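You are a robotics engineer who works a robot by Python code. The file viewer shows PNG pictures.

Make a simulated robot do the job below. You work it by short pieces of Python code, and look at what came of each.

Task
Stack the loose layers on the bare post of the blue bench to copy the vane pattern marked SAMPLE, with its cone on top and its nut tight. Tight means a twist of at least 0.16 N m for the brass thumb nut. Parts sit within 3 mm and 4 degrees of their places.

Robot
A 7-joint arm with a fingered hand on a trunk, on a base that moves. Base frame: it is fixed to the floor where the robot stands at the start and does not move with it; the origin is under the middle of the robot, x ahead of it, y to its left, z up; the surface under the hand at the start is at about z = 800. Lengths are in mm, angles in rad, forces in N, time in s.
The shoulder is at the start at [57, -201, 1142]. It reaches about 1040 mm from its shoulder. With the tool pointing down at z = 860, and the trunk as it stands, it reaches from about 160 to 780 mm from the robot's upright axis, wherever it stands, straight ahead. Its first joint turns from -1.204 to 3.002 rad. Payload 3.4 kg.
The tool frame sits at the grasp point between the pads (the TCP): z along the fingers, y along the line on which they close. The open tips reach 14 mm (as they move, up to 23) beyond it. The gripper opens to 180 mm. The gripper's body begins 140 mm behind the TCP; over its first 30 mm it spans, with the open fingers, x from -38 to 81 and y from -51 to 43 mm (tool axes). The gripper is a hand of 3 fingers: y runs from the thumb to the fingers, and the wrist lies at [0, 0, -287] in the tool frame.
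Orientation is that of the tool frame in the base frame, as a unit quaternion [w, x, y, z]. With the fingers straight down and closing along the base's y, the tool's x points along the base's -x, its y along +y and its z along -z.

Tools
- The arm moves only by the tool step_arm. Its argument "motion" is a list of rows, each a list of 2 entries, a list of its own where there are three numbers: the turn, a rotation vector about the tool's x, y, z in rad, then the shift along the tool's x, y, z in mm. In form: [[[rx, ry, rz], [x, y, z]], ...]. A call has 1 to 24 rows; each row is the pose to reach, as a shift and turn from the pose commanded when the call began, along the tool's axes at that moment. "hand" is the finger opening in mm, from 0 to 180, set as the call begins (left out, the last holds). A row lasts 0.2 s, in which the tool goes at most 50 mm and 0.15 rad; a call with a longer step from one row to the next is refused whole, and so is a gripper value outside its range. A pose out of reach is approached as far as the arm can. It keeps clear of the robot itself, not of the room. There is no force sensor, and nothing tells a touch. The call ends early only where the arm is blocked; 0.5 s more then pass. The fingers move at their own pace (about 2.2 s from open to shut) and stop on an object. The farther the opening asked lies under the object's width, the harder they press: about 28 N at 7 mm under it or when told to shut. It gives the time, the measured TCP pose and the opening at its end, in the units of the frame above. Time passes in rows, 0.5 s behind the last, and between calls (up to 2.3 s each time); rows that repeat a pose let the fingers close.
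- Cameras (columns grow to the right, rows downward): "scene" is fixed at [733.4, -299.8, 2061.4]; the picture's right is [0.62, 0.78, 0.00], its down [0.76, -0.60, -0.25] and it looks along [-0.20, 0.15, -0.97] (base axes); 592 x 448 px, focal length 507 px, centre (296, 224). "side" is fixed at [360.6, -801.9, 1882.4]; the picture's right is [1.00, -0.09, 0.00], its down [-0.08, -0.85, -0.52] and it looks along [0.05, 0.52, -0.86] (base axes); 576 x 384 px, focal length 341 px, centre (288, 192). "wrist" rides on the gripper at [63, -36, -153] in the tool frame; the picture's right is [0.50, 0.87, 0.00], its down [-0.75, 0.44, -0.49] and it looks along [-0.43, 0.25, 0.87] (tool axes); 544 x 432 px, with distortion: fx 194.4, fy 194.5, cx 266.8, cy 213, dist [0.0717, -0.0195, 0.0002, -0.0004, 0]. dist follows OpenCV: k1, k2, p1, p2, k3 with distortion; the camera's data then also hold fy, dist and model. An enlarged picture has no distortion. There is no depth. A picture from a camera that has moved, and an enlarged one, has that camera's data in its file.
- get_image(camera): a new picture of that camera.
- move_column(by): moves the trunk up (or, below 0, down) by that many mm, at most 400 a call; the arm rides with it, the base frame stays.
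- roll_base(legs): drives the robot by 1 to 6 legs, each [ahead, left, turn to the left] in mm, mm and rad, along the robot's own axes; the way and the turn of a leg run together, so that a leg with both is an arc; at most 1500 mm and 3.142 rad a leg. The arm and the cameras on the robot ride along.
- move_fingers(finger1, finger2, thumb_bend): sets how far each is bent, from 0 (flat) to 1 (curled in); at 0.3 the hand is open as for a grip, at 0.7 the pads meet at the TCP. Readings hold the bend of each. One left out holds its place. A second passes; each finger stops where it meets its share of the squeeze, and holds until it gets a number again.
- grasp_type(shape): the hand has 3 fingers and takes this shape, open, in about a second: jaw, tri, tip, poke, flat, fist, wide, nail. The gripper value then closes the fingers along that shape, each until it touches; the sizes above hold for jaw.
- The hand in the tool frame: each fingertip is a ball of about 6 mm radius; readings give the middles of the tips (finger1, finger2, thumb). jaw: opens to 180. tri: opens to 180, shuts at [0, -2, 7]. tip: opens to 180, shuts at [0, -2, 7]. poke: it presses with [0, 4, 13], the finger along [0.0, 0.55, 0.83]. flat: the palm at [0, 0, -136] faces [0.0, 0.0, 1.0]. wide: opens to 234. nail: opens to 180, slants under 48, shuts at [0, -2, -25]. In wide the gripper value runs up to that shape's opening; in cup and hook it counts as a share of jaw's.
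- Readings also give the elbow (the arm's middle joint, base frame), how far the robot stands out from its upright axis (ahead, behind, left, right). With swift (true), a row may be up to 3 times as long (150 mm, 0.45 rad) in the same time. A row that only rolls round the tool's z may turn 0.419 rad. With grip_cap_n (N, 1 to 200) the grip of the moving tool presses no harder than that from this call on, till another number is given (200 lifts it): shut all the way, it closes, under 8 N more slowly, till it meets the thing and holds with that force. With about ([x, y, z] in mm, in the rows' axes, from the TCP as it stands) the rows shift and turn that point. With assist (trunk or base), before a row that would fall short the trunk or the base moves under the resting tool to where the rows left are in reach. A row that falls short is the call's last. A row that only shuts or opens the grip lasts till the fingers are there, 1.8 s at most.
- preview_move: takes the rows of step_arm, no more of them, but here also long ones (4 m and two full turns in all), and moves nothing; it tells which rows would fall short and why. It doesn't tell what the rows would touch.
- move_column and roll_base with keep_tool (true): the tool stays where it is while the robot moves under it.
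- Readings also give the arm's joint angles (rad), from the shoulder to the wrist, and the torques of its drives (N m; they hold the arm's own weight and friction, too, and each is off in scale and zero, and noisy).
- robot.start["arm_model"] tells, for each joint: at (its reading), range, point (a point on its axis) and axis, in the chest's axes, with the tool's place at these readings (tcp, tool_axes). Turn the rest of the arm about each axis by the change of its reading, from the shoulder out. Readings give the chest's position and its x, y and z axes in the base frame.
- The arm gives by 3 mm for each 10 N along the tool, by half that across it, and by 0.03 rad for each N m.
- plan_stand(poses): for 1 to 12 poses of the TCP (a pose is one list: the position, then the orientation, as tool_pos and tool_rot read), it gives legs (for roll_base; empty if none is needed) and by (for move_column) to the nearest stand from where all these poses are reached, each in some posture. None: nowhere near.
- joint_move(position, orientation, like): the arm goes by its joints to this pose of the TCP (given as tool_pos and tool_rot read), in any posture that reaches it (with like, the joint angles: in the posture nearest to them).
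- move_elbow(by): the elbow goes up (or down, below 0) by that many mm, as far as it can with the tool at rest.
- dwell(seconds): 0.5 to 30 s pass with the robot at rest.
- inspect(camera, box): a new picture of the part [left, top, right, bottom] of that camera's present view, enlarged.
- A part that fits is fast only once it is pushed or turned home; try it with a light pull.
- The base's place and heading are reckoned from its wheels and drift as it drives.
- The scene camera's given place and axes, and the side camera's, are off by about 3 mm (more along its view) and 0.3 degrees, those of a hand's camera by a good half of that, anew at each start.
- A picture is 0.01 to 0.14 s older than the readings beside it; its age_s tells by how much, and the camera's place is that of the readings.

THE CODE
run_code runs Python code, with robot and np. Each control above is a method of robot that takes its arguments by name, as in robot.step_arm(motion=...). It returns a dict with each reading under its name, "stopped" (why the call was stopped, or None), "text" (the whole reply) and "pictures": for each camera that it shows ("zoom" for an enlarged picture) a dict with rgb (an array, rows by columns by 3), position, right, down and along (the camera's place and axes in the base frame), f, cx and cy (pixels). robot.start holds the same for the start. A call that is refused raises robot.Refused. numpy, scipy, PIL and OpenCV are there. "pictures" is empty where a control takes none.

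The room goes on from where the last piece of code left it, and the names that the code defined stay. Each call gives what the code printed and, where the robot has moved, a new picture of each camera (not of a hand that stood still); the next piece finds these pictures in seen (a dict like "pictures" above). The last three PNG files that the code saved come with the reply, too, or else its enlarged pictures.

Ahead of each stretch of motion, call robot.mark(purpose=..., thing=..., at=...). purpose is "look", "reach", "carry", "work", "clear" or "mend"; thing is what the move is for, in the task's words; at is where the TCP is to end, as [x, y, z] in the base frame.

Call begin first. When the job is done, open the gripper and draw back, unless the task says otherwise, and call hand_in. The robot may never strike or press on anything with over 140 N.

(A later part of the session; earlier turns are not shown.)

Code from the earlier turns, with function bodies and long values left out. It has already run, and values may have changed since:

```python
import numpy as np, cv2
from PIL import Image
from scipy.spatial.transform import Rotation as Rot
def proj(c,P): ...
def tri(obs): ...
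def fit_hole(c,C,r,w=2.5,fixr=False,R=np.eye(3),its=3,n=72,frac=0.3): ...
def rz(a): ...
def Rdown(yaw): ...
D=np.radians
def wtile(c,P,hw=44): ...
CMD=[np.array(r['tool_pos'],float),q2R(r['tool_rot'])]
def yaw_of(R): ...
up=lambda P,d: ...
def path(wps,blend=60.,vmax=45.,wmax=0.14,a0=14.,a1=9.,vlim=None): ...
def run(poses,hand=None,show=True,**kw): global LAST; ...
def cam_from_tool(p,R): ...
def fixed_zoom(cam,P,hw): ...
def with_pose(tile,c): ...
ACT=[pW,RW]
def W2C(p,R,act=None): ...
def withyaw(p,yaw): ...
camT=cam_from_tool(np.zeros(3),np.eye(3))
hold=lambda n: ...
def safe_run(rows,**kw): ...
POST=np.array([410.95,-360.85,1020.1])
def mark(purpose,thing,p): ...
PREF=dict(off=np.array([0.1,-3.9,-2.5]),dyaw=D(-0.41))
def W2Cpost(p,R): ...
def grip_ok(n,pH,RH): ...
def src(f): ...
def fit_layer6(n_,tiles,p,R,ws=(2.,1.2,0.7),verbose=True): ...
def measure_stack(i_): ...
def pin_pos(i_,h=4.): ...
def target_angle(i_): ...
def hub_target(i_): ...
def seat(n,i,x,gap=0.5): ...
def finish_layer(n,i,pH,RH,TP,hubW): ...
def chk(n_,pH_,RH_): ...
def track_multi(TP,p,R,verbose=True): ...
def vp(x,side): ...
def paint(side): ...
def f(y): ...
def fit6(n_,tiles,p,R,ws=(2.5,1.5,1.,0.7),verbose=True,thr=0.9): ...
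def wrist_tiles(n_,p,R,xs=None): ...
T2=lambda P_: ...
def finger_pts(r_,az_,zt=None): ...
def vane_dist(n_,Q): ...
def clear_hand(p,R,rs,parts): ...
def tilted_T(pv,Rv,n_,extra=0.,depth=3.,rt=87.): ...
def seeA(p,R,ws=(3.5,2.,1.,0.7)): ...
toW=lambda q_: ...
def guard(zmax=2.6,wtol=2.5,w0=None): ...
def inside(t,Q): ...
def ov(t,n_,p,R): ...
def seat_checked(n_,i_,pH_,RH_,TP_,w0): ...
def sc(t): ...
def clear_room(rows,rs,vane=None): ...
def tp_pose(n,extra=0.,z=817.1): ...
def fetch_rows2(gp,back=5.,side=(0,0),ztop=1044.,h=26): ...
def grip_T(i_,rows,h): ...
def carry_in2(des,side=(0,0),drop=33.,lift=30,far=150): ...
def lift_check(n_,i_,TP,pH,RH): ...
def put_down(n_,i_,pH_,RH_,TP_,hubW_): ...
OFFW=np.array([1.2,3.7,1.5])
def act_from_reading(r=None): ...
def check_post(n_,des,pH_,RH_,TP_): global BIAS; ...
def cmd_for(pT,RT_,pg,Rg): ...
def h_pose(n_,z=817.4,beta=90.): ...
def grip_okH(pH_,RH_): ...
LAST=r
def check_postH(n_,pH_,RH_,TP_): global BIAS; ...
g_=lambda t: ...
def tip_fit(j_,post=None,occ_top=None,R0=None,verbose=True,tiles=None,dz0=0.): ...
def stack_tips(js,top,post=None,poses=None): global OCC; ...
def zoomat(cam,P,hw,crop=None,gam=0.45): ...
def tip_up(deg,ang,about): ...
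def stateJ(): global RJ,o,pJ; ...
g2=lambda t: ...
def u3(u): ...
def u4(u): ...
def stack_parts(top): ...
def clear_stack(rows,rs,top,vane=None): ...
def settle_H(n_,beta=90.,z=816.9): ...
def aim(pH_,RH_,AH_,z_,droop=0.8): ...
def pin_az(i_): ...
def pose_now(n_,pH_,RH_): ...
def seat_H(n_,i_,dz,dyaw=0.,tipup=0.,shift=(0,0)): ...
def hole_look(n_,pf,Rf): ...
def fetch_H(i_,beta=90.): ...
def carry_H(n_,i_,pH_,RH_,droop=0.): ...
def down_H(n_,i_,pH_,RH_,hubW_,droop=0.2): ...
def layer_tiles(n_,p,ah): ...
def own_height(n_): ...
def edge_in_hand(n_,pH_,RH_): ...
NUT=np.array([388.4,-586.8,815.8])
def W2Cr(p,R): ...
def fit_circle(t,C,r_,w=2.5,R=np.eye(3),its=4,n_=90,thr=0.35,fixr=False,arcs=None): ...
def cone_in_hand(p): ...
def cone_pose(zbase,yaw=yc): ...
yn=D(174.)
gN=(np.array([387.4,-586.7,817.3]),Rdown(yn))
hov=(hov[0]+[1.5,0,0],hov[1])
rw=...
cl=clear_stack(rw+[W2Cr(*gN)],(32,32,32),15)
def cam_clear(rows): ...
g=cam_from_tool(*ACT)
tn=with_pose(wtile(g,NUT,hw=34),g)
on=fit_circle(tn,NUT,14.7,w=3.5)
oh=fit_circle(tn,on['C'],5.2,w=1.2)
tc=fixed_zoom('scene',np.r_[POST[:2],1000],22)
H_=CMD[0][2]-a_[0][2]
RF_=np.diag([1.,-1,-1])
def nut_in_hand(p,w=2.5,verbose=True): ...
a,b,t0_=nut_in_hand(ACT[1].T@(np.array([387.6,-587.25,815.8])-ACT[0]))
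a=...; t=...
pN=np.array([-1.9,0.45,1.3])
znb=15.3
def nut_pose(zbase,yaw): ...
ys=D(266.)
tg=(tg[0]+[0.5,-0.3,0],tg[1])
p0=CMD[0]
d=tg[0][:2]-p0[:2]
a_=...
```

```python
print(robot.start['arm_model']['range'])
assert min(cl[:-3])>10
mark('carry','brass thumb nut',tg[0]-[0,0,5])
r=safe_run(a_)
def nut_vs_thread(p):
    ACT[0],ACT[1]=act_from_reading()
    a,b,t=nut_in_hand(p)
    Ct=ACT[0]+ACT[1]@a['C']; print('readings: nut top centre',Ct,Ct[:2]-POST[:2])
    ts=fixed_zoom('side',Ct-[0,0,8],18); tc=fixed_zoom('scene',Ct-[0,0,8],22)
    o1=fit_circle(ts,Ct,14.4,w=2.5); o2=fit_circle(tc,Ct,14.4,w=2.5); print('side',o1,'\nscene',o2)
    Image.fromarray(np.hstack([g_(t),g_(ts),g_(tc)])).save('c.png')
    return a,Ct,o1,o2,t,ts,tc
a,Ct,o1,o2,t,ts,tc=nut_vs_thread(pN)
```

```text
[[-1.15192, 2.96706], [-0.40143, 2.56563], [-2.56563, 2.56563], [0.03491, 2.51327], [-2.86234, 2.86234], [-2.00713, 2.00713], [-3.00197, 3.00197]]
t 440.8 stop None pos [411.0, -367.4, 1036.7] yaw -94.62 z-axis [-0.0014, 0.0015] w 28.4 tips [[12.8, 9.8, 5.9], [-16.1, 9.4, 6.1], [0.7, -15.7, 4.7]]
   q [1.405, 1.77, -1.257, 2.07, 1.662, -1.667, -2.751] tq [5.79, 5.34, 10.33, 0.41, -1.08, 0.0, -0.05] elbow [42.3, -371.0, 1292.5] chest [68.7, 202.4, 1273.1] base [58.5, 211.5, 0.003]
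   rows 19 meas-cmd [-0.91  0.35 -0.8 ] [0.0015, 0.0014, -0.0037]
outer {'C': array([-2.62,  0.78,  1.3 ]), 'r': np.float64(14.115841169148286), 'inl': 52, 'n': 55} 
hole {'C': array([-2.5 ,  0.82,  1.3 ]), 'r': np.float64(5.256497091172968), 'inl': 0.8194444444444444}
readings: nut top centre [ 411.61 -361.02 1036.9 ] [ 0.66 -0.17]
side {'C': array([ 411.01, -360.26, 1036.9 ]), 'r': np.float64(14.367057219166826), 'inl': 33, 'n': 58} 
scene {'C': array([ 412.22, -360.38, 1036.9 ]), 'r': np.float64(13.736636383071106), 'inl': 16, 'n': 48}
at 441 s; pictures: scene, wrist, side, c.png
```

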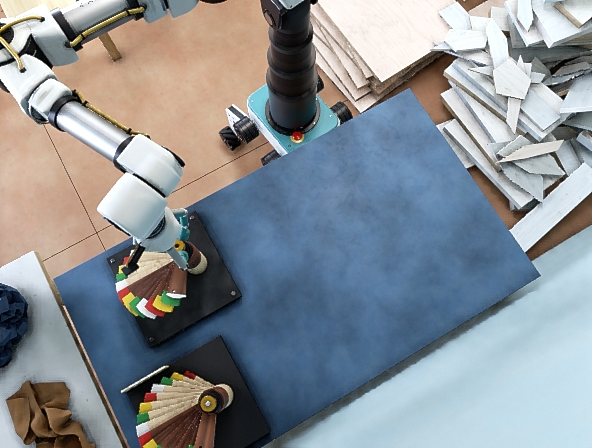

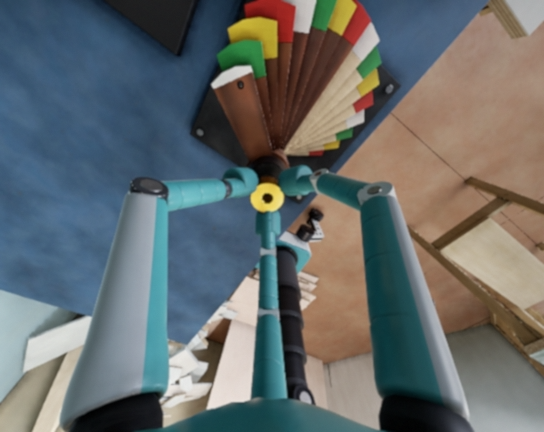

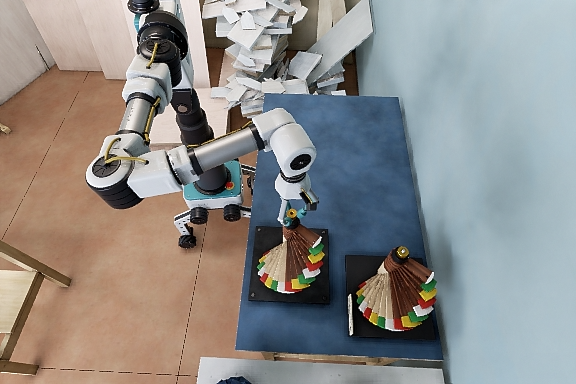

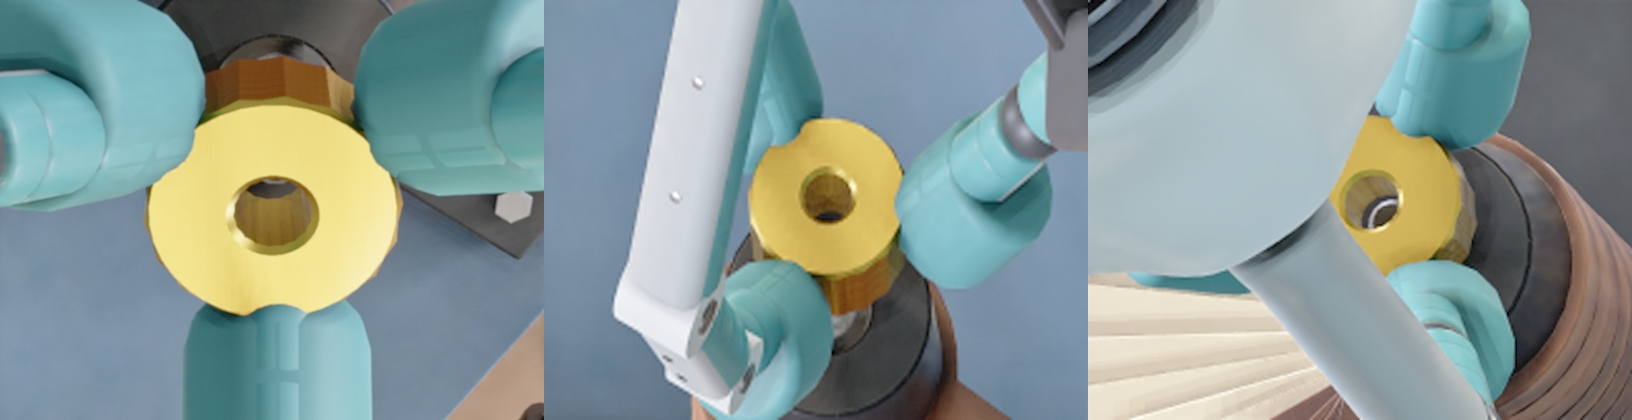

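```python
def nut_tri(Ct,ts=None,tc=None,r_=5.2):
    ts=ts or fixed_zoom('side',Ct,12); tc=tc or fixed_zoom('scene',Ct,14); obs=[]
    for t_ in (ts,tc):
        o_=fit_hole(t_,Ct,r_,1.8,its=4); print('  ',o_ and {k_:np.round(o_[k_],2) for k_ in ('C','r','inl')})
        obs.append((t_,proj(t_,o_['C'])))
    P_,e_=tri(obs); print('tri',P_,P_[:2]-POST[:2],np.round(e_,2)); return P_,ts,tc
P_,ts,tc=nut_tri(Ct)
def dots(t_,C,r_):
    im=t_['rgb'].copy()
    for th in np.linspace(0,2*np.pi,36):
        u_=proj(t_,C+[r_*np.cos(th),r_*np.sin(th),0]); cv2.circle(im,(int(round(u_[0])),int(round(u_[1]))),0,(255,0,0),-1)
    u_=proj(t_,C); return cv2.resize(cv2.getRectSubPix(im,(200,200),(float(u_[0]),float(u_[1]))),(700,700),interpolation=cv2.INTER_CUBIC)
Image.fromarray(np.hstack([dots(ts,P_,5.2),dots(tc,P_,5.2)])).save('c.png')
```

```text
{'C': array([ 411.3 , -360.53, 1036.9 ]), 'r': np.float64(5.22), 'inl': np.float64(0.76)}
   {'C': array([ 410.85, -361.09, 1036.9 ]), 'r': np.float64(5.06), 'inl': np.float64(0.82)}
tri [ 411.21 -361.05 1037.94] [ 0.26 -0.2 ] [0.04 0.04]
at 441 s; pictures: c.png
```

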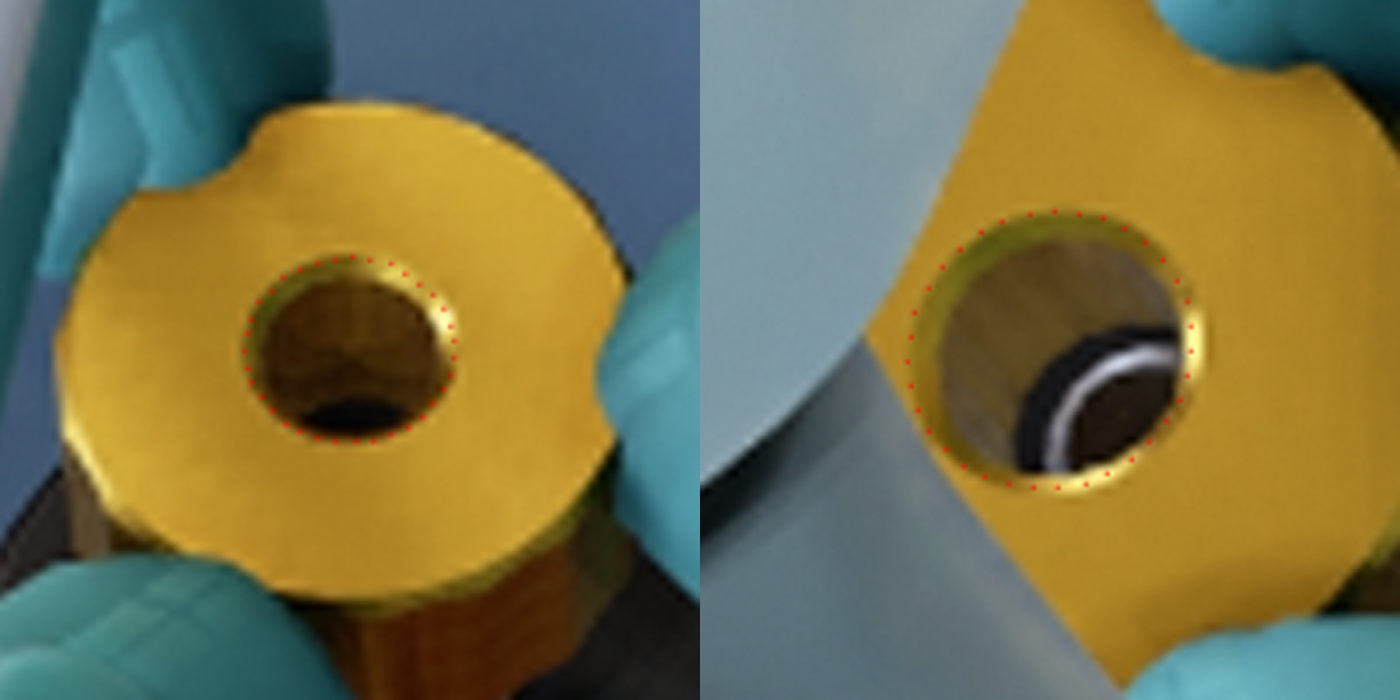

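```python
mark('work','brass thumb nut',CMD[0]+[0,0,-8])
p_=CMD[0]+[-0.1,0.,0]
r=safe_run([(p_+[0,0,-d_],CMD[1].copy()) for d_ in (1.5,4,6.5,8)])
P_,ts,tc=nut_tri(P_-[0,0,6])
ACT[0],ACT[1]=act_from_reading(); a,b,t=nut_in_hand(a['C'])
Image.fromarray(np.hstack([dots(ts,P_,5.2),dots(tc,P_,5.2),cv2.resize(t['rgb'][:,54:489],(700,700))])).save('c.png')
```

```text
t 441.9 stop None pos [411.6, -367.4, 1028.2] yaw -94.62 z-axis [-0.0012, 0.0043] w 28.5 tips [[12.8, 9.8, 5.9], [-16.1, 9.4, 6.1], [0.7, -15.7, 4.7]]
   q [1.395, 1.773, -1.269, 2.075, 1.655, -1.646, -2.749] tq [5.73, 5.59, 10.32, 0.48, -1.1, 0.01, 0.0] elbow [41.9, -372.3, 1290.9] chest [68.7, 202.4, 1273.1] base [58.5, 211.5, 0.003]
   rows 4 meas-cmd [-0.21  0.35 -1.3 ] [0.0043, 0.0012, -0.0037]
   {'C': array([ 410.9 , -361.09, 1031.94]), 'r': np.float64(5.21), 'inl': np.float64(0.75)}
   {'C': array([ 411.31, -360.16, 1031.94]), 'r': np.float64(5.05), 'inl': np.float64(0.79)}
tri [ 410.93 -360.29 1030.49] [-0.02  0.56] [0.08 0.08]
outer {'C': array([-2.58,  0.77,  1.3 ]), 'r': np.float64(14.12538670175404), 'inl': 52, 'n': 56} 
hole {'C': array([-2.46,  0.8 ,  1.3 ]), 'r': np.float64(5.255683396284566), 'inl': 0.8194444444444444}
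at 442 s; pictures: scene, wrist, side
```

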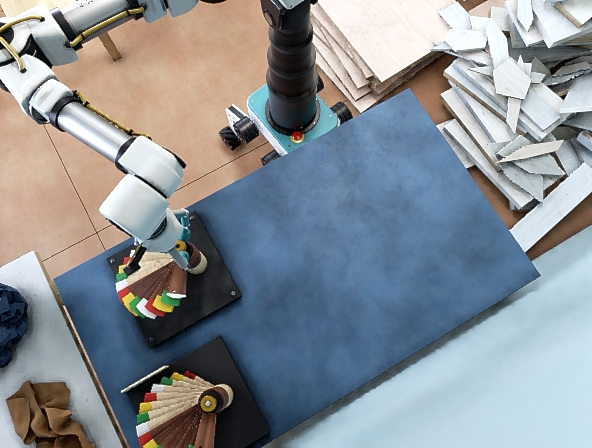

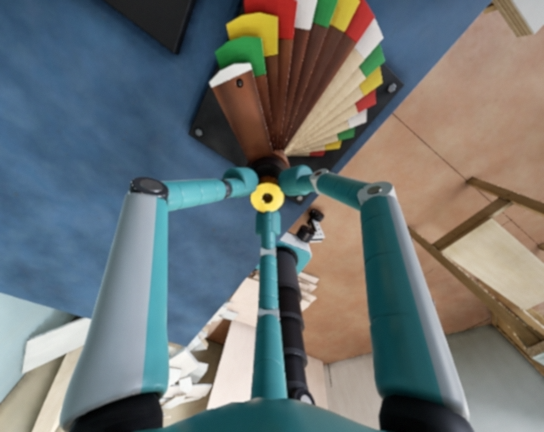

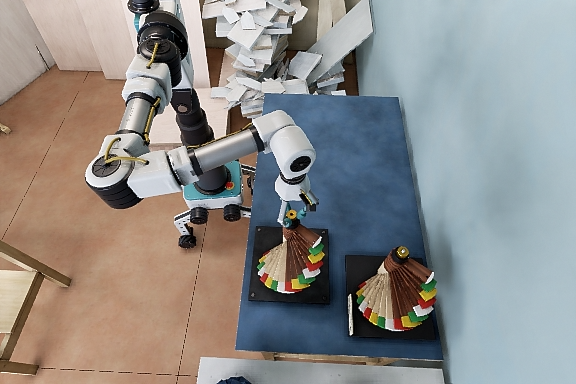

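```python
r=safe_run([(CMD[0]+[0,-0.2,-d_],CMD[1].copy()) for d_ in (2,4)])
P_,ts,tc=nut_tri(P_-[0,0,2.5])
ACT[0],ACT[1]=act_from_reading(); a,b,t=nut_in_hand(a['C'])
Image.fromarray(np.hstack([dots(ts,P_,5.2),dots(tc,P_,5.2)])).resize((1000,500)).save('c.png')
```

```text
t 442.9 stop None pos [411.9, -367.6, 1025.8] yaw -94.62 z-axis [-0.0012, 0.0043] w 28.9 tips [[14.1, 9.6, 6.1], [-16.1, 9.4, 6.1], [0.7, -15.7, 4.7]]
   q [1.389, 1.773, -1.276, 2.073, 1.649, -1.635, -2.752] tq [5.93, 5.84, 10.56, 0.36, -1.05, -0.05, -0.02] elbow [41.9, -372.3, 1290.9] chest [68.7, 202.5, 1273.1] base [58.5, 211.5, 0.003]
   rows 2 meas-cmd [0.09 0.35 0.3 ] [0.0043, 0.0012, -0.0037]
   {'C': array([ 411.39, -362.29, 1027.99]), 'r': np.float64(5.26), 'inl': np.float64(0.72)}
   {'C': array([ 411.63, -361.5 , 1027.99]), 'r': np.float64(5.04), 'inl': np.float64(0.76)}
tri [ 411.37 -361.62 1026.83] [ 0.42 -0.77] [0.11 0.11]
outer {'C': array([-2.43,  0.71,  1.3 ]), 'r': np.float64(14.160678372992042), 'inl': 55, 'n': 56} 
hole {'C': array([-2.34,  0.74,  1.3 ]), 'r': np.float64(5.289144506084849), 'inl': 0.8194444444444444}
at 443 s; pictures: scene, wrist, side, c.png
```

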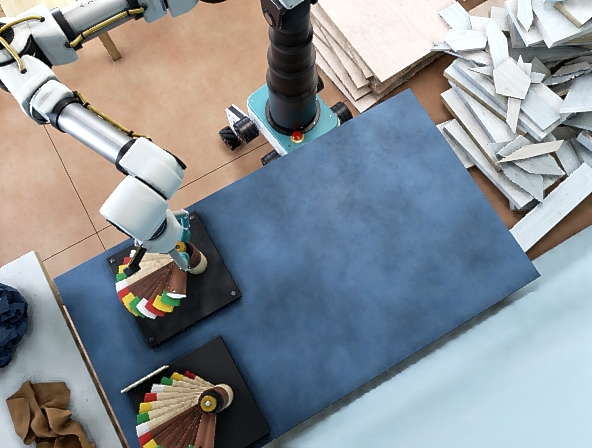

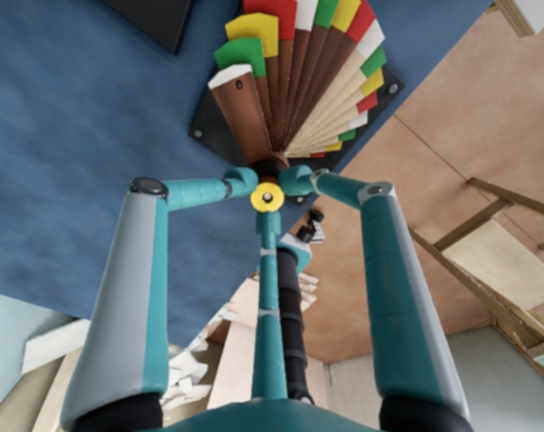

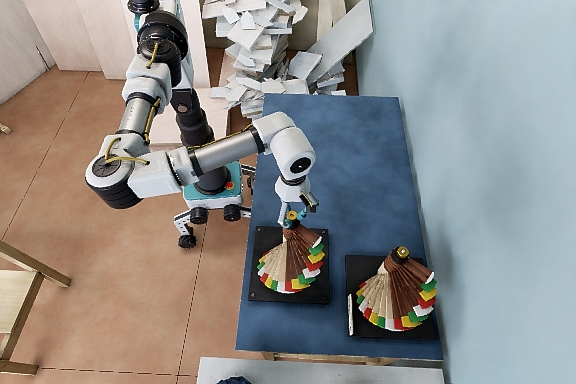

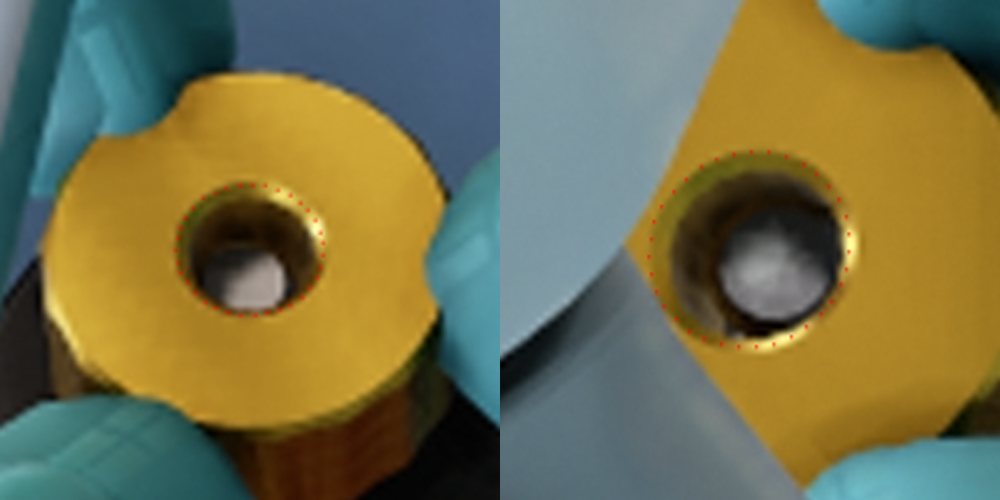

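```python
r=safe_run([(CMD[0]+[-0.2,0.3,-d_],CMD[1].copy()) for d_ in (2,4.5,6)])
P_,ts,tc=nut_tri(P_-[0,0,4.5])
ACT[0],ACT[1]=act_from_reading(); a,b,t=nut_in_hand(a['C'])
Image.fromarray(np.hstack([dots(ts,P_,5.2),dots(tc,P_,5.2)])).resize((1000,500)).save('c.png')
```

```text
t 444.2 stop None pos [412.0, -366.2, 1018.8] yaw -94.62 z-axis [-0.0012, 0.0043] w 28.9 tips [[14.5, 8.4, 6.4], [-15.4, 9.0, 6.7], [0.6, -17.0, 5.0]]
   q [1.379, 1.778, -1.286, 2.08, 1.642, -1.616, -2.751] tq [6.52, 5.19, 10.75, 0.31, -0.73, -0.26, -0.01] elbow [43.2, -374.3, 1293.1] chest [69.0, 202.1, 1273.1] base [58.5, 211.5, 0.003]
   rows 3 meas-cmd [ 0.39  1.45 -0.7 ] [0.0043, 0.0012, -0.0037]
   {'C': array([ 410.89, -362.8 , 1022.33]), 'r': np.float64(5.31), 'inl': np.float64(1.0)}
   {'C': array([ 412.05, -361.03, 1022.33]), 'r': np.float64(5.32), 'inl': np.float64(1.0)}
tri [ 411.08 -361.21 1019.2 ] [ 0.13 -0.36] [0.01 0.01]
outer {'C': array([-2.07,  0.17,  1.3 ]), 'r': np.float64(14.23637670800812), 'inl': 52, 'n': 58} 
hole {'C': array([-2.07,  0.14,  1.3 ]), 'r': np.float64(5.33671812986658), 'inl': 1.0}
at 444 s; pictures: scene, wrist, side, c.png
```

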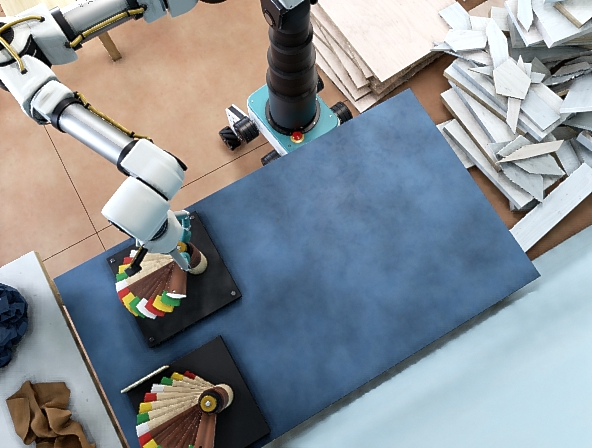

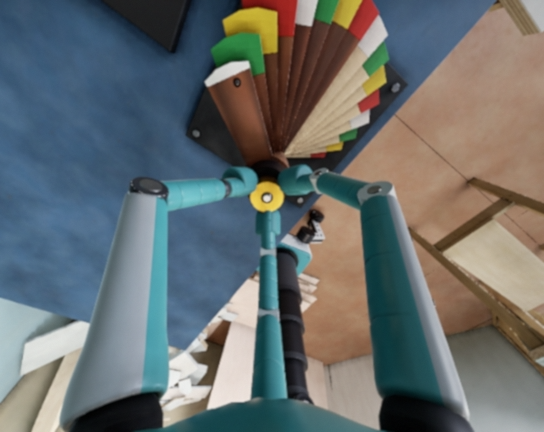

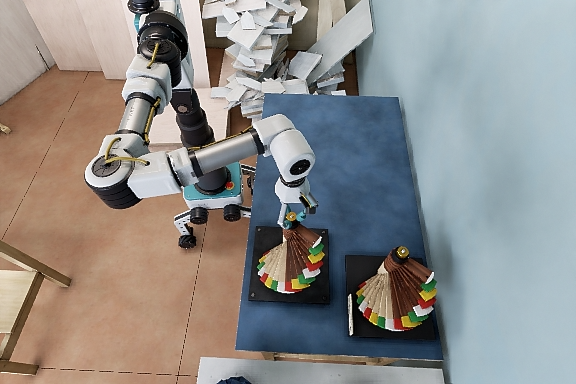

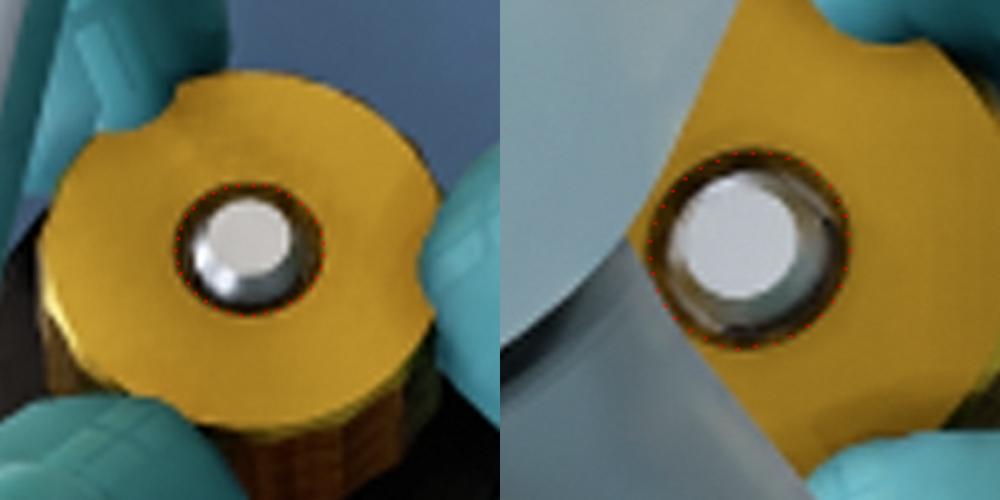

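```python
r=safe_run([(CMD[0]+[-0.3,-0.3,-d_],CMD[1].copy()) for d_ in (2,3.5)])
P_,ts,tc=nut_tri(P_-[0,0,2.],r_=5.3)
ACT[0],ACT[1]=act_from_reading(); a,b,t=nut_in_hand(a['C'])
Image.fromarray(np.hstack([g_(t),g_(fixed_zoom('side',P_-[0,0,12],16)),g_(fixed_zoom('scene',P_-[0,0,12],20))])).save('c.png')
```

```text
t 445.2 stop None pos [411.9, -366.2, 1018.3] yaw -94.62 z-axis [0.0015, 0.0014] w 29.0 tips [[14.5, 8.4, 6.4], [-16.3, 9.0, 5.2], [0.6, -17.0, 5.0]]
   q [1.377, 1.78, -1.288, 2.079, 1.639, -1.611, -2.752] tq [3.73, 5.53, 8.07, 0.2, -0.49, -0.35, -0.06] elbow [43.2, -374.3, 1293.1] chest [68.7, 203.4, 1273.4] base [58.5, 211.6, 0.003]
   rows 2 meas-cmd [0.59 1.75 2.3 ] [0.0014, -0.0015, -0.0037]
   {'C': array([ 411.2, -360.2, 1017.2]), 'r': np.float64(5.34), 'inl': np.float64(1.0)}
   {'C': array([ 410.47, -361.33, 1017.2 ]), 'r': np.float64(5.35), 'inl': np.float64(0.9)}
tri [ 411.08 -361.21 1019.18] [ 0.13 -0.36] [0. 0.]
outer {'C': array([-2.3 ,  0.27,  1.3 ]), 'r': np.float64(14.301382443998849), 'inl': 51, 'n': 56} 
hole {'C': array([-2.28,  0.23,  1.3 ]), 'r': np.float64(5.357148099365316), 'inl': 1.0}
at 445 s; pictures: scene, wrist, side, c.png
```

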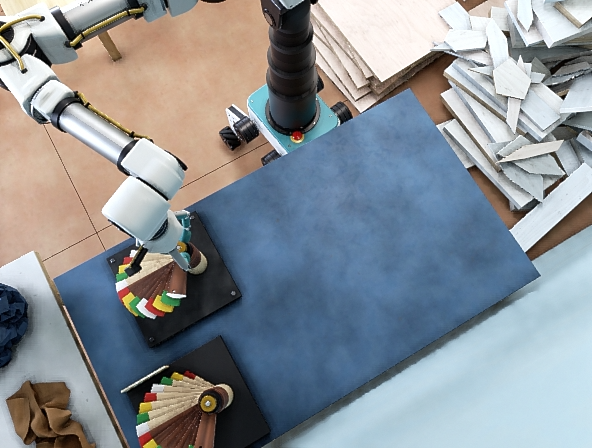

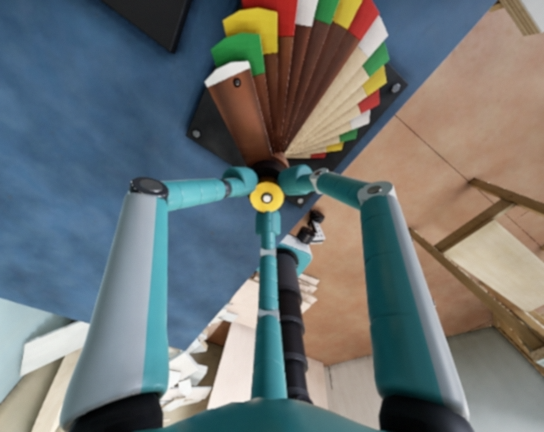

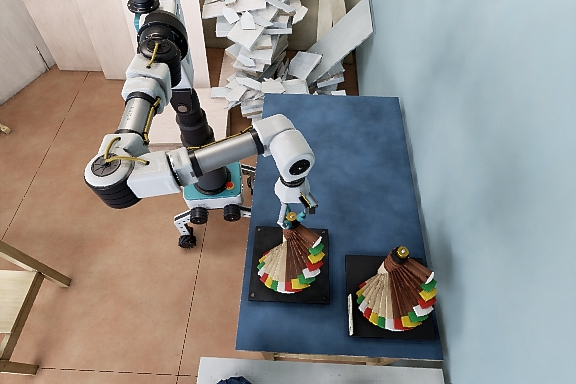

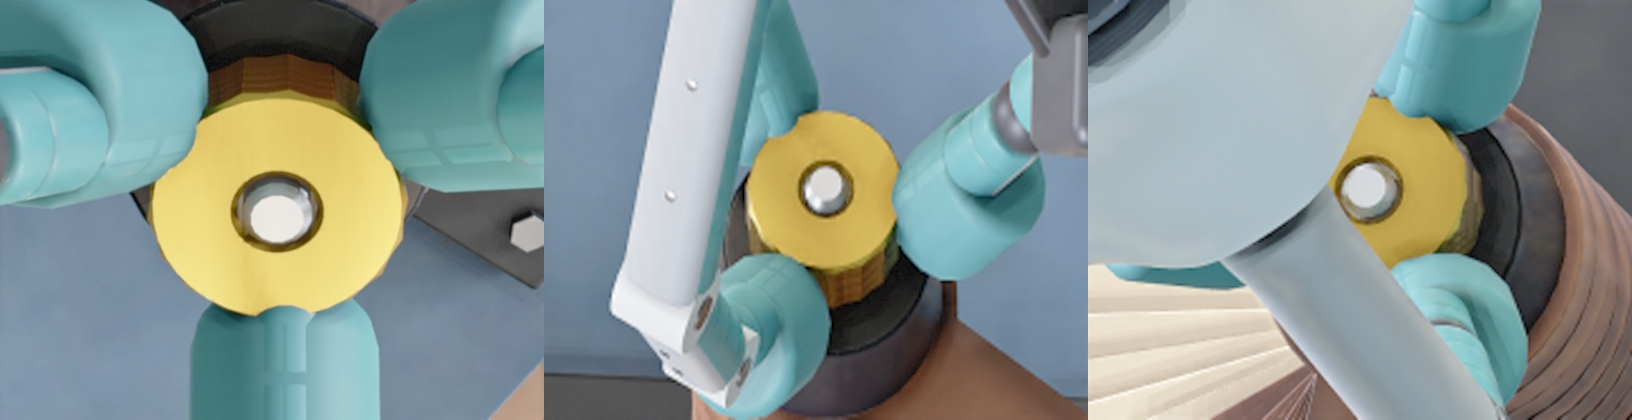

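```python
def turn_rows(axis_xy,ang,dz0=0.,dz1=0.,step=0.40,ease=True):
    """clockwise (seen from above) by ang about a vertical axis; z goes by dz0 at once and dz1 along the turn"""
    m=int(np.ceil(abs(ang)/step))+(1 if ease else 0)
    w=np.ones(m)
    if ease and m>=3: w[0]=w[-1]=0.5
    fs=np.cumsum(w)/w.sum(); c=np.r_[axis_xy,0]; out=[]
    for f_ in fs:
        Rr_=Rot.from_rotvec([0,0,ang*f_]).as_matrix()       # tool z points down
        R_=CMD[1]@Rr_; Wz=R_@CMD[1].T
        out.append((c+rz(-ang*f_)@(CMD[0]-c)+[0,0,dz0+dz1*f_],R_))
    return out
CMD_axis=(CMD[0]+CMD[1]@np.array([-2.1,0.15,0]))[:2]
print(CMD_axis,POST[:2]+PREF['off'][:2],CMD[1][:,2])
rw=turn_rows(CMD_axis,2.0,dz0=1.5,dz1=-0.4)
z_before=P_[2]
mark('work','brass thumb nut',rw[-1][0])
r=safe_run(rw)
def nut_height(P0):
    """nut's top from the fixed cameras, with its axis known"""
    ts=fixed_zoom('side',P0,12); tc=fixed_zoom('scene',P0,14); zs=[]
    for nm_,t_ in (('side',ts),('scene',tc)):
        o_=fit_circle(t_,P0,14.35,w=2.)
        if o_ and o_['inl']>=22 and abs(o_['r']-14.35)<0.35:
            d_=o_['C']-t_['position']; lam=((NAX-t_['position'][:2])@d_[:2])/(d_[:2]@d_[:2]); zs.append((nm_,round(float((t_['position']+d_*lam)[2]),2),o_['inl'],round(float(o_['r']),2)))
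    print('   nut top by outer edge',zs); return zs,ts,tc
def nut_by_stud(z_tool):
    """height of the stud's end over the nut's top, from the hand camera"""
    p=np.array([-1.,0.,z_tool]); t=with_pose(wtile(camT,p,hw=26),camT)
    a=fit_circle(t,p,14.3,w=3.,R=RF_); c=camT['position']
    best=None
    for h in np.arange(0.5,7.1,1.):
        q=a['C']-[0,0,h]; o_=fit_circle(t,q,3.0,w=0.7,R=RF_,n_=60)
        if o_ and abs(o_['r']-3.0)<0.25 and (best is None or o_['inl']>best['inl']): best=o_
    d=best['C']-c; lam=((a['C'][:2]-c[:2])@d[:2])/(d[:2]@d[:2]); h=a['C'][2]-(c+d*lam)[2]
    print('   nut in tool',a['C'].round(2),'r %.2f'%a['r'],'stud over nut %.2f'%h,'inl',a['inl'],best['inl']); return h,a,t
NAX=np.array([411.08,-361.21])
zs,ts,tc=nut_height(P_); h,a,t=nut_by_stud(0.6)
Image.fromarray(np.hstack([g_(t),g_(ts),g_(tc)])).save('c.png')
```

```text
[ 411.32 -365.84] [ 410.95 -365.25] [ 0.  0. -1.]
t 447.1 stop None pos [409.4, -365.5, 1018.4] yaw 150.93 z-axis [0.0029, 0.0034] w 29.0 tips [[14.5, 8.4, 6.4], [-16.3, 9.0, 5.2], [0.6, -17.0, 5.0]]
   q [1.419, 1.782, -1.335, 2.091, 1.63, -1.609, -0.749] tq [4.81, 3.72, 9.91, 0.47, -0.55, -0.03, 0.06] elbow [38.3, -372.1, 1290.8] chest [67.6, 202.3, 1277.6] base [58.5, 211.5, 0.003]
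   rows 6 meas-cmd [-0.01 -0.54  1.3 ] [0.0034, -0.0029, -0.0012]
   nut top by outer edge [('side', 1018.74, 42, 14.27)]
   nut in tool [-1.53 -0.14  0.6 ] r 14.63 stud over nut 3.15 inl 35 59
at 447 s; pictures: scene, wrist, side, c.png
```

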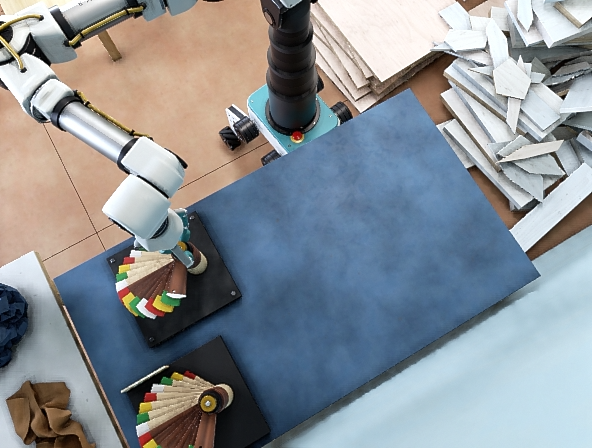

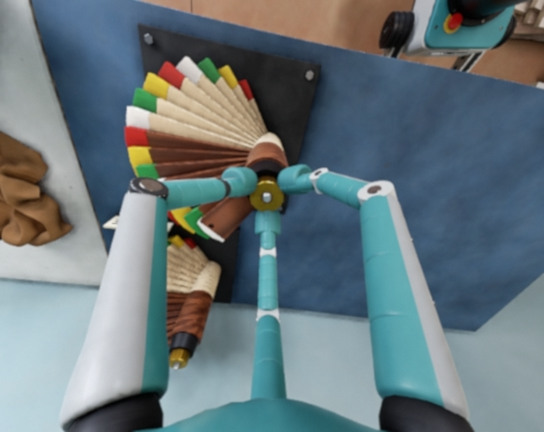

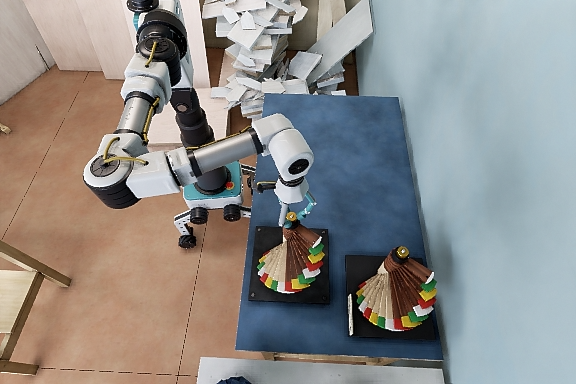

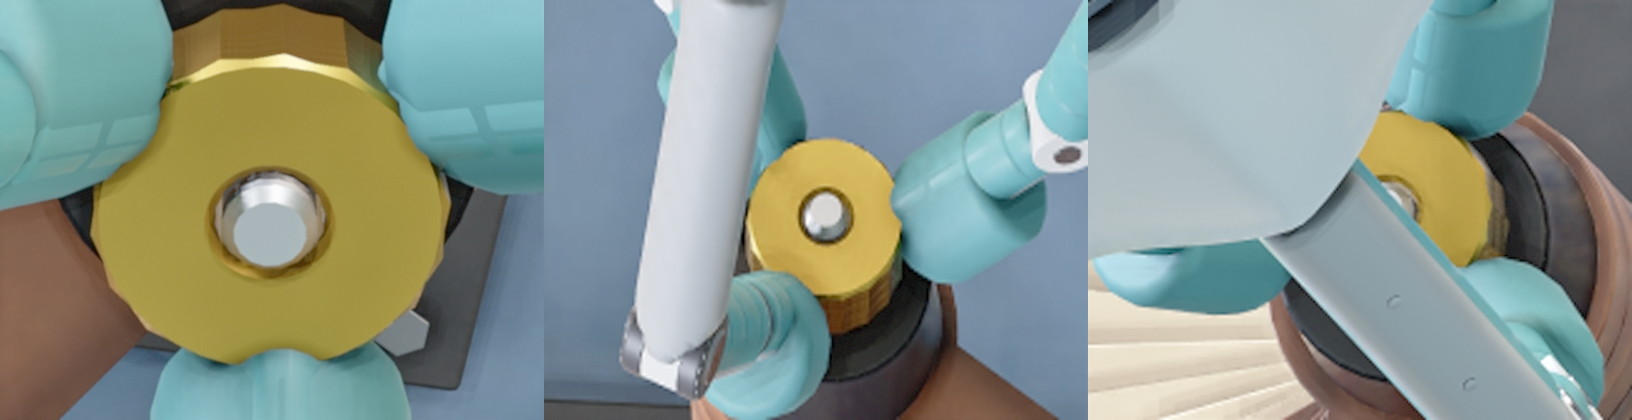

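```python
q7=lambda:LAST['joint angles'][6]
TURN=2.0
def finish_stroke(ang,axis,dz=None):
    global TURN
    rw=turn_rows(axis,ang,dz1=-1.25*ang/(2*np.pi) if dz is None else dz)
    mark('work','brass thumb nut',rw[-1][0]); r=safe_run(rw); TURN+=ang
finish_stroke(2.85-q7(),CMD_axis)
zs,ts,tc=nut_height(np.r_[NAX,1018.]); h,a,t=nut_by_stud(0.6)
def rewind(dz=0.,axis=None,to=-2.85):
    ang=to-q7(); axis=CMD_axis if axis is None else axis
    m=int(np.ceil(abs(ang)/0.41))+1; w=np.ones(m); w[0]=w[-1]=0.5; fs=np.cumsum(w)/w.sum()
    p1=np.r_[axis,CMD[0][2]+dz]
    rw=hold(1)+[(CMD[0]+(p1-CMD[0])*min(1,2*f_),CMD[1]@Rot.from_rotvec([0,0,ang*f_]).as_matrix()) for f_ in fs]
    mark('work','brass thumb nut',p1); return safe_run(rw,hand=42.)
r=rewind(dz=1.2)
h,a,t=nut_by_stud(1.6)
Image.fromarray(np.hstack([g_(t),g_(ts),g_(tc)])).save('c.png')
```

```text
NOT RUN would fall short: row 9, 10 (row 9: joint 7 at its end (1 is at the shoulder); short by 1.0 mm and 0.646 rad; another posture of the arm reaches the last pose; with assist the robot looks for a place from which the rows are in reach)
fingertips at the last pose, as now bent (base frame): [[413.0, -383.0, 1010.0], [395.0, -359.0, 1011.0], [426.0, -357.0, 1011.0]]
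Traceback (most recent call last):
  File "code186", line 7, in <module>
    finish_stroke(2.85-q7(),CMD_axis)
    ~~~~~~~~~~~~~^^^^^^^^^^^^^^^^^^^^
  File "code186", line 6, in finish_stroke
    mark('work','brass thumb nut',rw[-1][0]); r=safe_run(rw); TURN+=ang
                                                ~~~~~~~~^^^^
  File "code48", line 12, in safe_run
    print('NOT RUN',pv['text']); raise RuntimeError('preview')
                                 ^^^^^^^^^^^^^^^^^^^^^^^^^^^^^
RuntimeError: preview
at 447 s; pictures: scene, wrist, side
```

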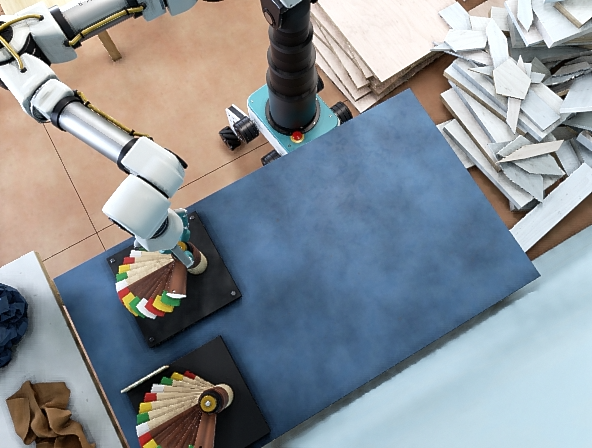

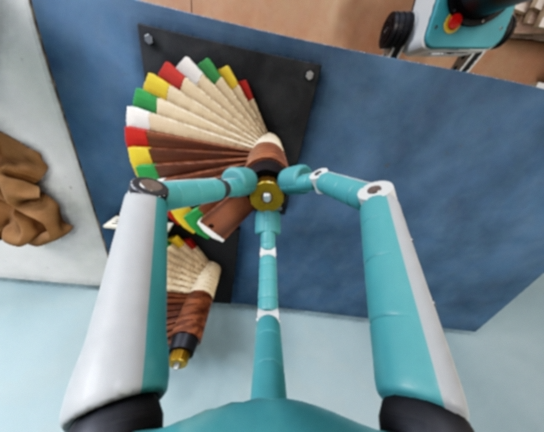

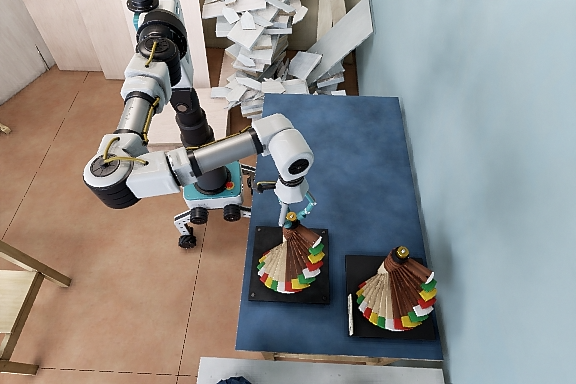

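```python
print(LAST['shape'],LAST['bend'],LAST['fingertips'],LAST["joints allow a turn about the tool's z of"],LAST['joint angles'],LAST['joint torques'])
def rows_to(poses):
    p0,R0=CMD; out=[]; prev=np.zeros(3)
    for p,R in poses:
        v=Rot.from_matrix(R0.T@R).as_rotvec(); a=np.linalg.norm(v)
        if a>1e-6:
            u=v/a; c=[u*(a+2*np.pi*k) for k in (-2,-1,0,1,2)]
            v=min(c,key=lambda w:np.linalg.norm(w-prev))
        prev=v; out.append([v.tolist(),(R0.T@(p-p0)).tolist()])
    return out
rw=turn_rows(CMD_axis,2.85-q7(),dz1=-0.7)
m_=rows_to(rw); print(np.round([r[0]+r[1] for r in m_],3))
print(robot.preview_move(motion=m_)['text'])
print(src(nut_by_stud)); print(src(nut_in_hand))
```

```text
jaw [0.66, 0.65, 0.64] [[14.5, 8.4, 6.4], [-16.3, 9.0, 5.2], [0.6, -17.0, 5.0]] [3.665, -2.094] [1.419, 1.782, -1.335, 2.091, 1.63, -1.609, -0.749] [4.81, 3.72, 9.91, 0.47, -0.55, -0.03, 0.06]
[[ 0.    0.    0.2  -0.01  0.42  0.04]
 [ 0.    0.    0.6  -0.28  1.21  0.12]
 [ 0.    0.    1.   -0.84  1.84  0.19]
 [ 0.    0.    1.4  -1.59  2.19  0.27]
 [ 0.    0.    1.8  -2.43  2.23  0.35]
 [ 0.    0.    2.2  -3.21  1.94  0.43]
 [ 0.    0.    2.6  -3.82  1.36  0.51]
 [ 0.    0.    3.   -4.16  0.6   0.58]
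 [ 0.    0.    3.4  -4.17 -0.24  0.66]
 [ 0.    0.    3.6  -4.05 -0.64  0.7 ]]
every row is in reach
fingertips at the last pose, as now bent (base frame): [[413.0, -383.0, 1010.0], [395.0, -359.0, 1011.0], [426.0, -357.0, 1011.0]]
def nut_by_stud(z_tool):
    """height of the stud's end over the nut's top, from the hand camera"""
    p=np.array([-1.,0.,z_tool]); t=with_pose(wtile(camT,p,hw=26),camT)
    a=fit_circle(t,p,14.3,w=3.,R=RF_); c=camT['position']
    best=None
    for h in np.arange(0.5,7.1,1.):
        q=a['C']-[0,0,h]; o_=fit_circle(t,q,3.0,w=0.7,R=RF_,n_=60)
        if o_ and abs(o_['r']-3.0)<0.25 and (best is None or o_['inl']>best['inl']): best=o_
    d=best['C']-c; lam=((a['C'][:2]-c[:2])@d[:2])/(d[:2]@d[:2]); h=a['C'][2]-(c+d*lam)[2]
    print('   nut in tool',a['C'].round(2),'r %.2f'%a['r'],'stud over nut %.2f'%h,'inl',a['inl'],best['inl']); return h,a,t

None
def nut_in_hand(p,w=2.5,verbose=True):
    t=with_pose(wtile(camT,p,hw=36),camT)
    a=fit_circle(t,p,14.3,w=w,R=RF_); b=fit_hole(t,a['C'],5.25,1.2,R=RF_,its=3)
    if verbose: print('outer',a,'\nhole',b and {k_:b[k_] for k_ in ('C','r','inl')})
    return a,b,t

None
at 447 s; pictures: scene, wrist, side
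```

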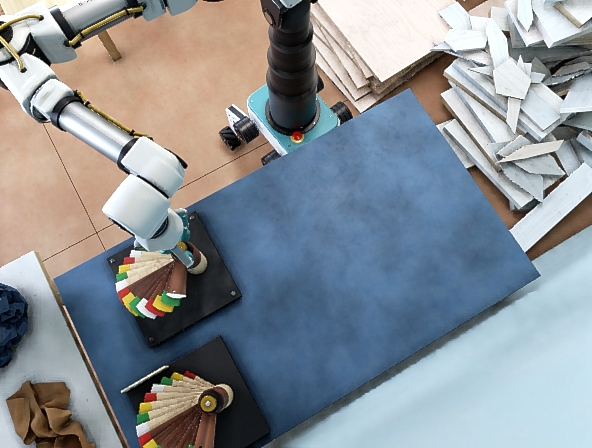

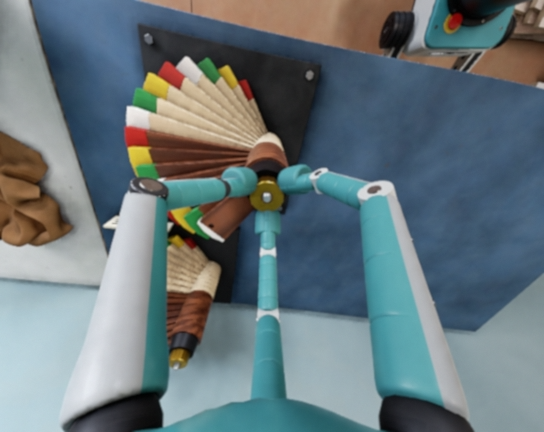

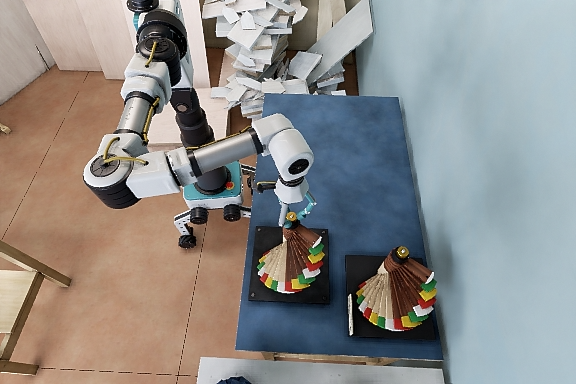

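```python
def finish_stroke(ang,axis,dz=None):
    global TURN
    rw=turn_rows(axis,ang,dz1=-1.3*ang/(2*np.pi) if dz is None else dz)
    mark('work','brass thumb nut',rw[-1][0]); r=safe_run(rw); TURN+=ang; return r
r=finish_stroke(2.85-q7(),CMD_axis)
zs,ts,tc=nut_height(np.r_[NAX,1018.0])
h,a,t=nut_by_stud(0.6)
from PIL import Image
Image.fromarray(ts['rgb']).save('a.png'); Image.fromarray(t['rgb']).save('b.png')
```

```text
t 449.7 stop None pos [411.9, -366.4, 1017.2] yaw -55.18 z-axis [0.0, -0.0] w 28.8 tips [[13.9, 8.8, 5.9], [-16.3, 9.0, 5.2], [0.6, -17.0, 5.0]]
   q [1.4, 1.773, -1.323, 2.079, 1.627, -1.604, 2.848] tq [6.06, 4.73, 10.22, -0.36, -1.31, -0.02, 0.06] elbow [42.9, -372.5, 1293.5] chest [67.3, 202.7, 1277.4] base [58.5, 211.5, 0.003]
   rows 10 meas-cmd [-0.74  1.08  0.84] [0.0, 0.0, 0.0005]
   nut top by outer edge [('side', 1017.07, 32, 14.65)]
   nut in tool [-2.06  0.27  0.6 ] r 14.31 stud over nut 2.73 inl 48 44
at 450 s; pictures: scene, wrist, side, a.png, b.png
```

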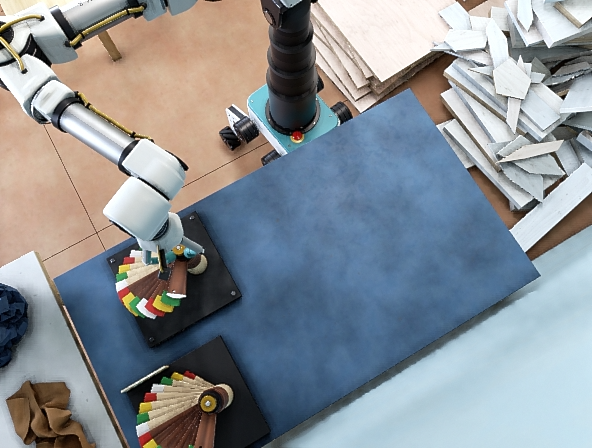

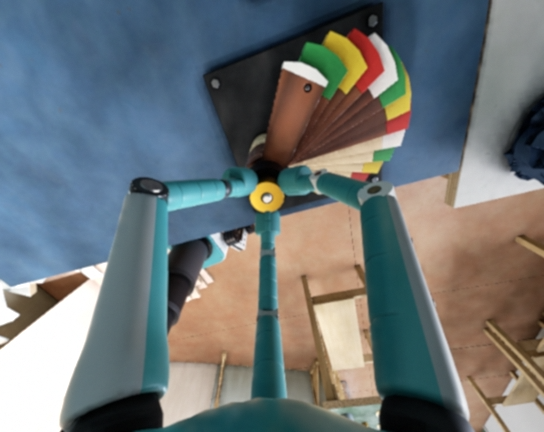

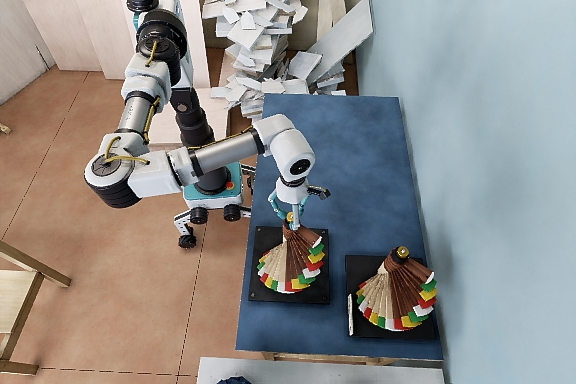

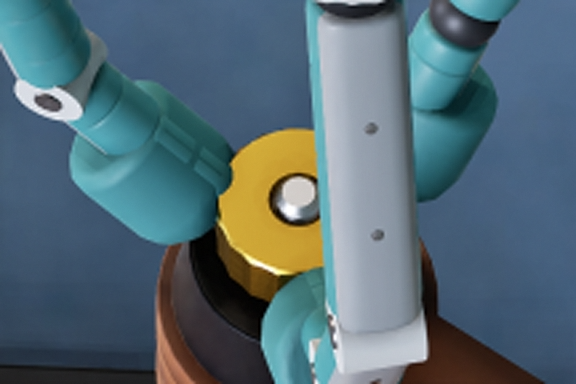

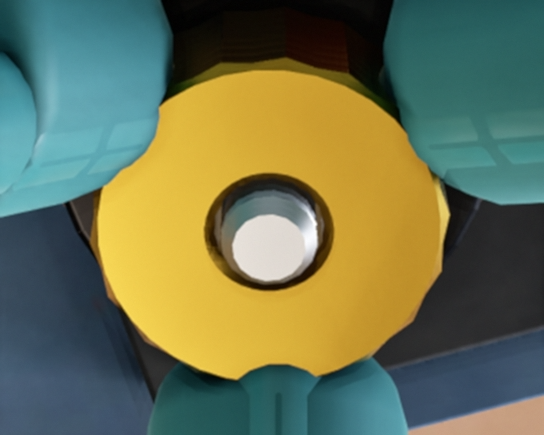

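```python
def rewind(z_cmd,axis,to=-2.85,off_tool=(0.,0.)):
    ang=to-q7(); m=int(np.ceil(abs(ang)/0.40))+1; w=np.ones(m); w[0]=w[-1]=0.5; fs=np.cumsum(w)/w.sum()
    Rend=CMD[1]@Rot.from_rotvec([0,0,ang]).as_matrix()
    pend=np.r_[axis,z_cmd]-Rend@np.r_[off_tool,0]
    rw=[(CMD[0].copy(),CMD[1].copy())]+[(CMD[0]+(pend-CMD[0])*f_,CMD[1]@Rot.from_rotvec([0,0,ang*f_]).as_matrix()) for f_ in fs]
    mark('work','brass thumb nut',pend); return safe_run(rw,hand=42)
CMD_axis=np.array([411.1,-365.7])
r=rewind(1017.4,CMD_axis,off_tool=(-0.6,0.))
zs,ts,tc=nut_height(np.r_[NAX,1017.7])
h,a,t=nut_by_stud(1.0)
Image.fromarray(ts['rgb']).save('a.png'); Image.fromarray(t['rgb']).save('b.png'); Image.fromarray(tc['rgb']).save('c.png')
```

```text
t 454.6 stop None pos [410.0, -364.7, 1018.4] yaw -88.70 z-axis [0.0, -0.0028] w 42.0 tips [[24.0, 13.4, 7.5], [-23.3, 13.3, 6.3], [-0.2, -27.6, 6.8]]
   q [1.407, 1.777, -1.314, 2.089, 1.632, -1.618, -2.847] tq [6.28, 5.23, 10.1, 0.67, -1.01, -0.07, -0.05] elbow [40.5, -374.9, 1290.8] chest [67.6, 203.0, 1274.1] base [58.5, 211.5, 0.003]
   rows 17 meas-cmd [-1.11  1.6   1.  ] [-0.0028, -0.0, 0.0006]
   nut top by outer edge [('side', 1017.97, 60, 14.22)]
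   nut in tool [ 0.6  -0.34  1.  ] r 14.17 stud over nut 2.90 inl 75 47
at 455 s; pictures: scene, wrist, side, a.png, b.png, c.png
```

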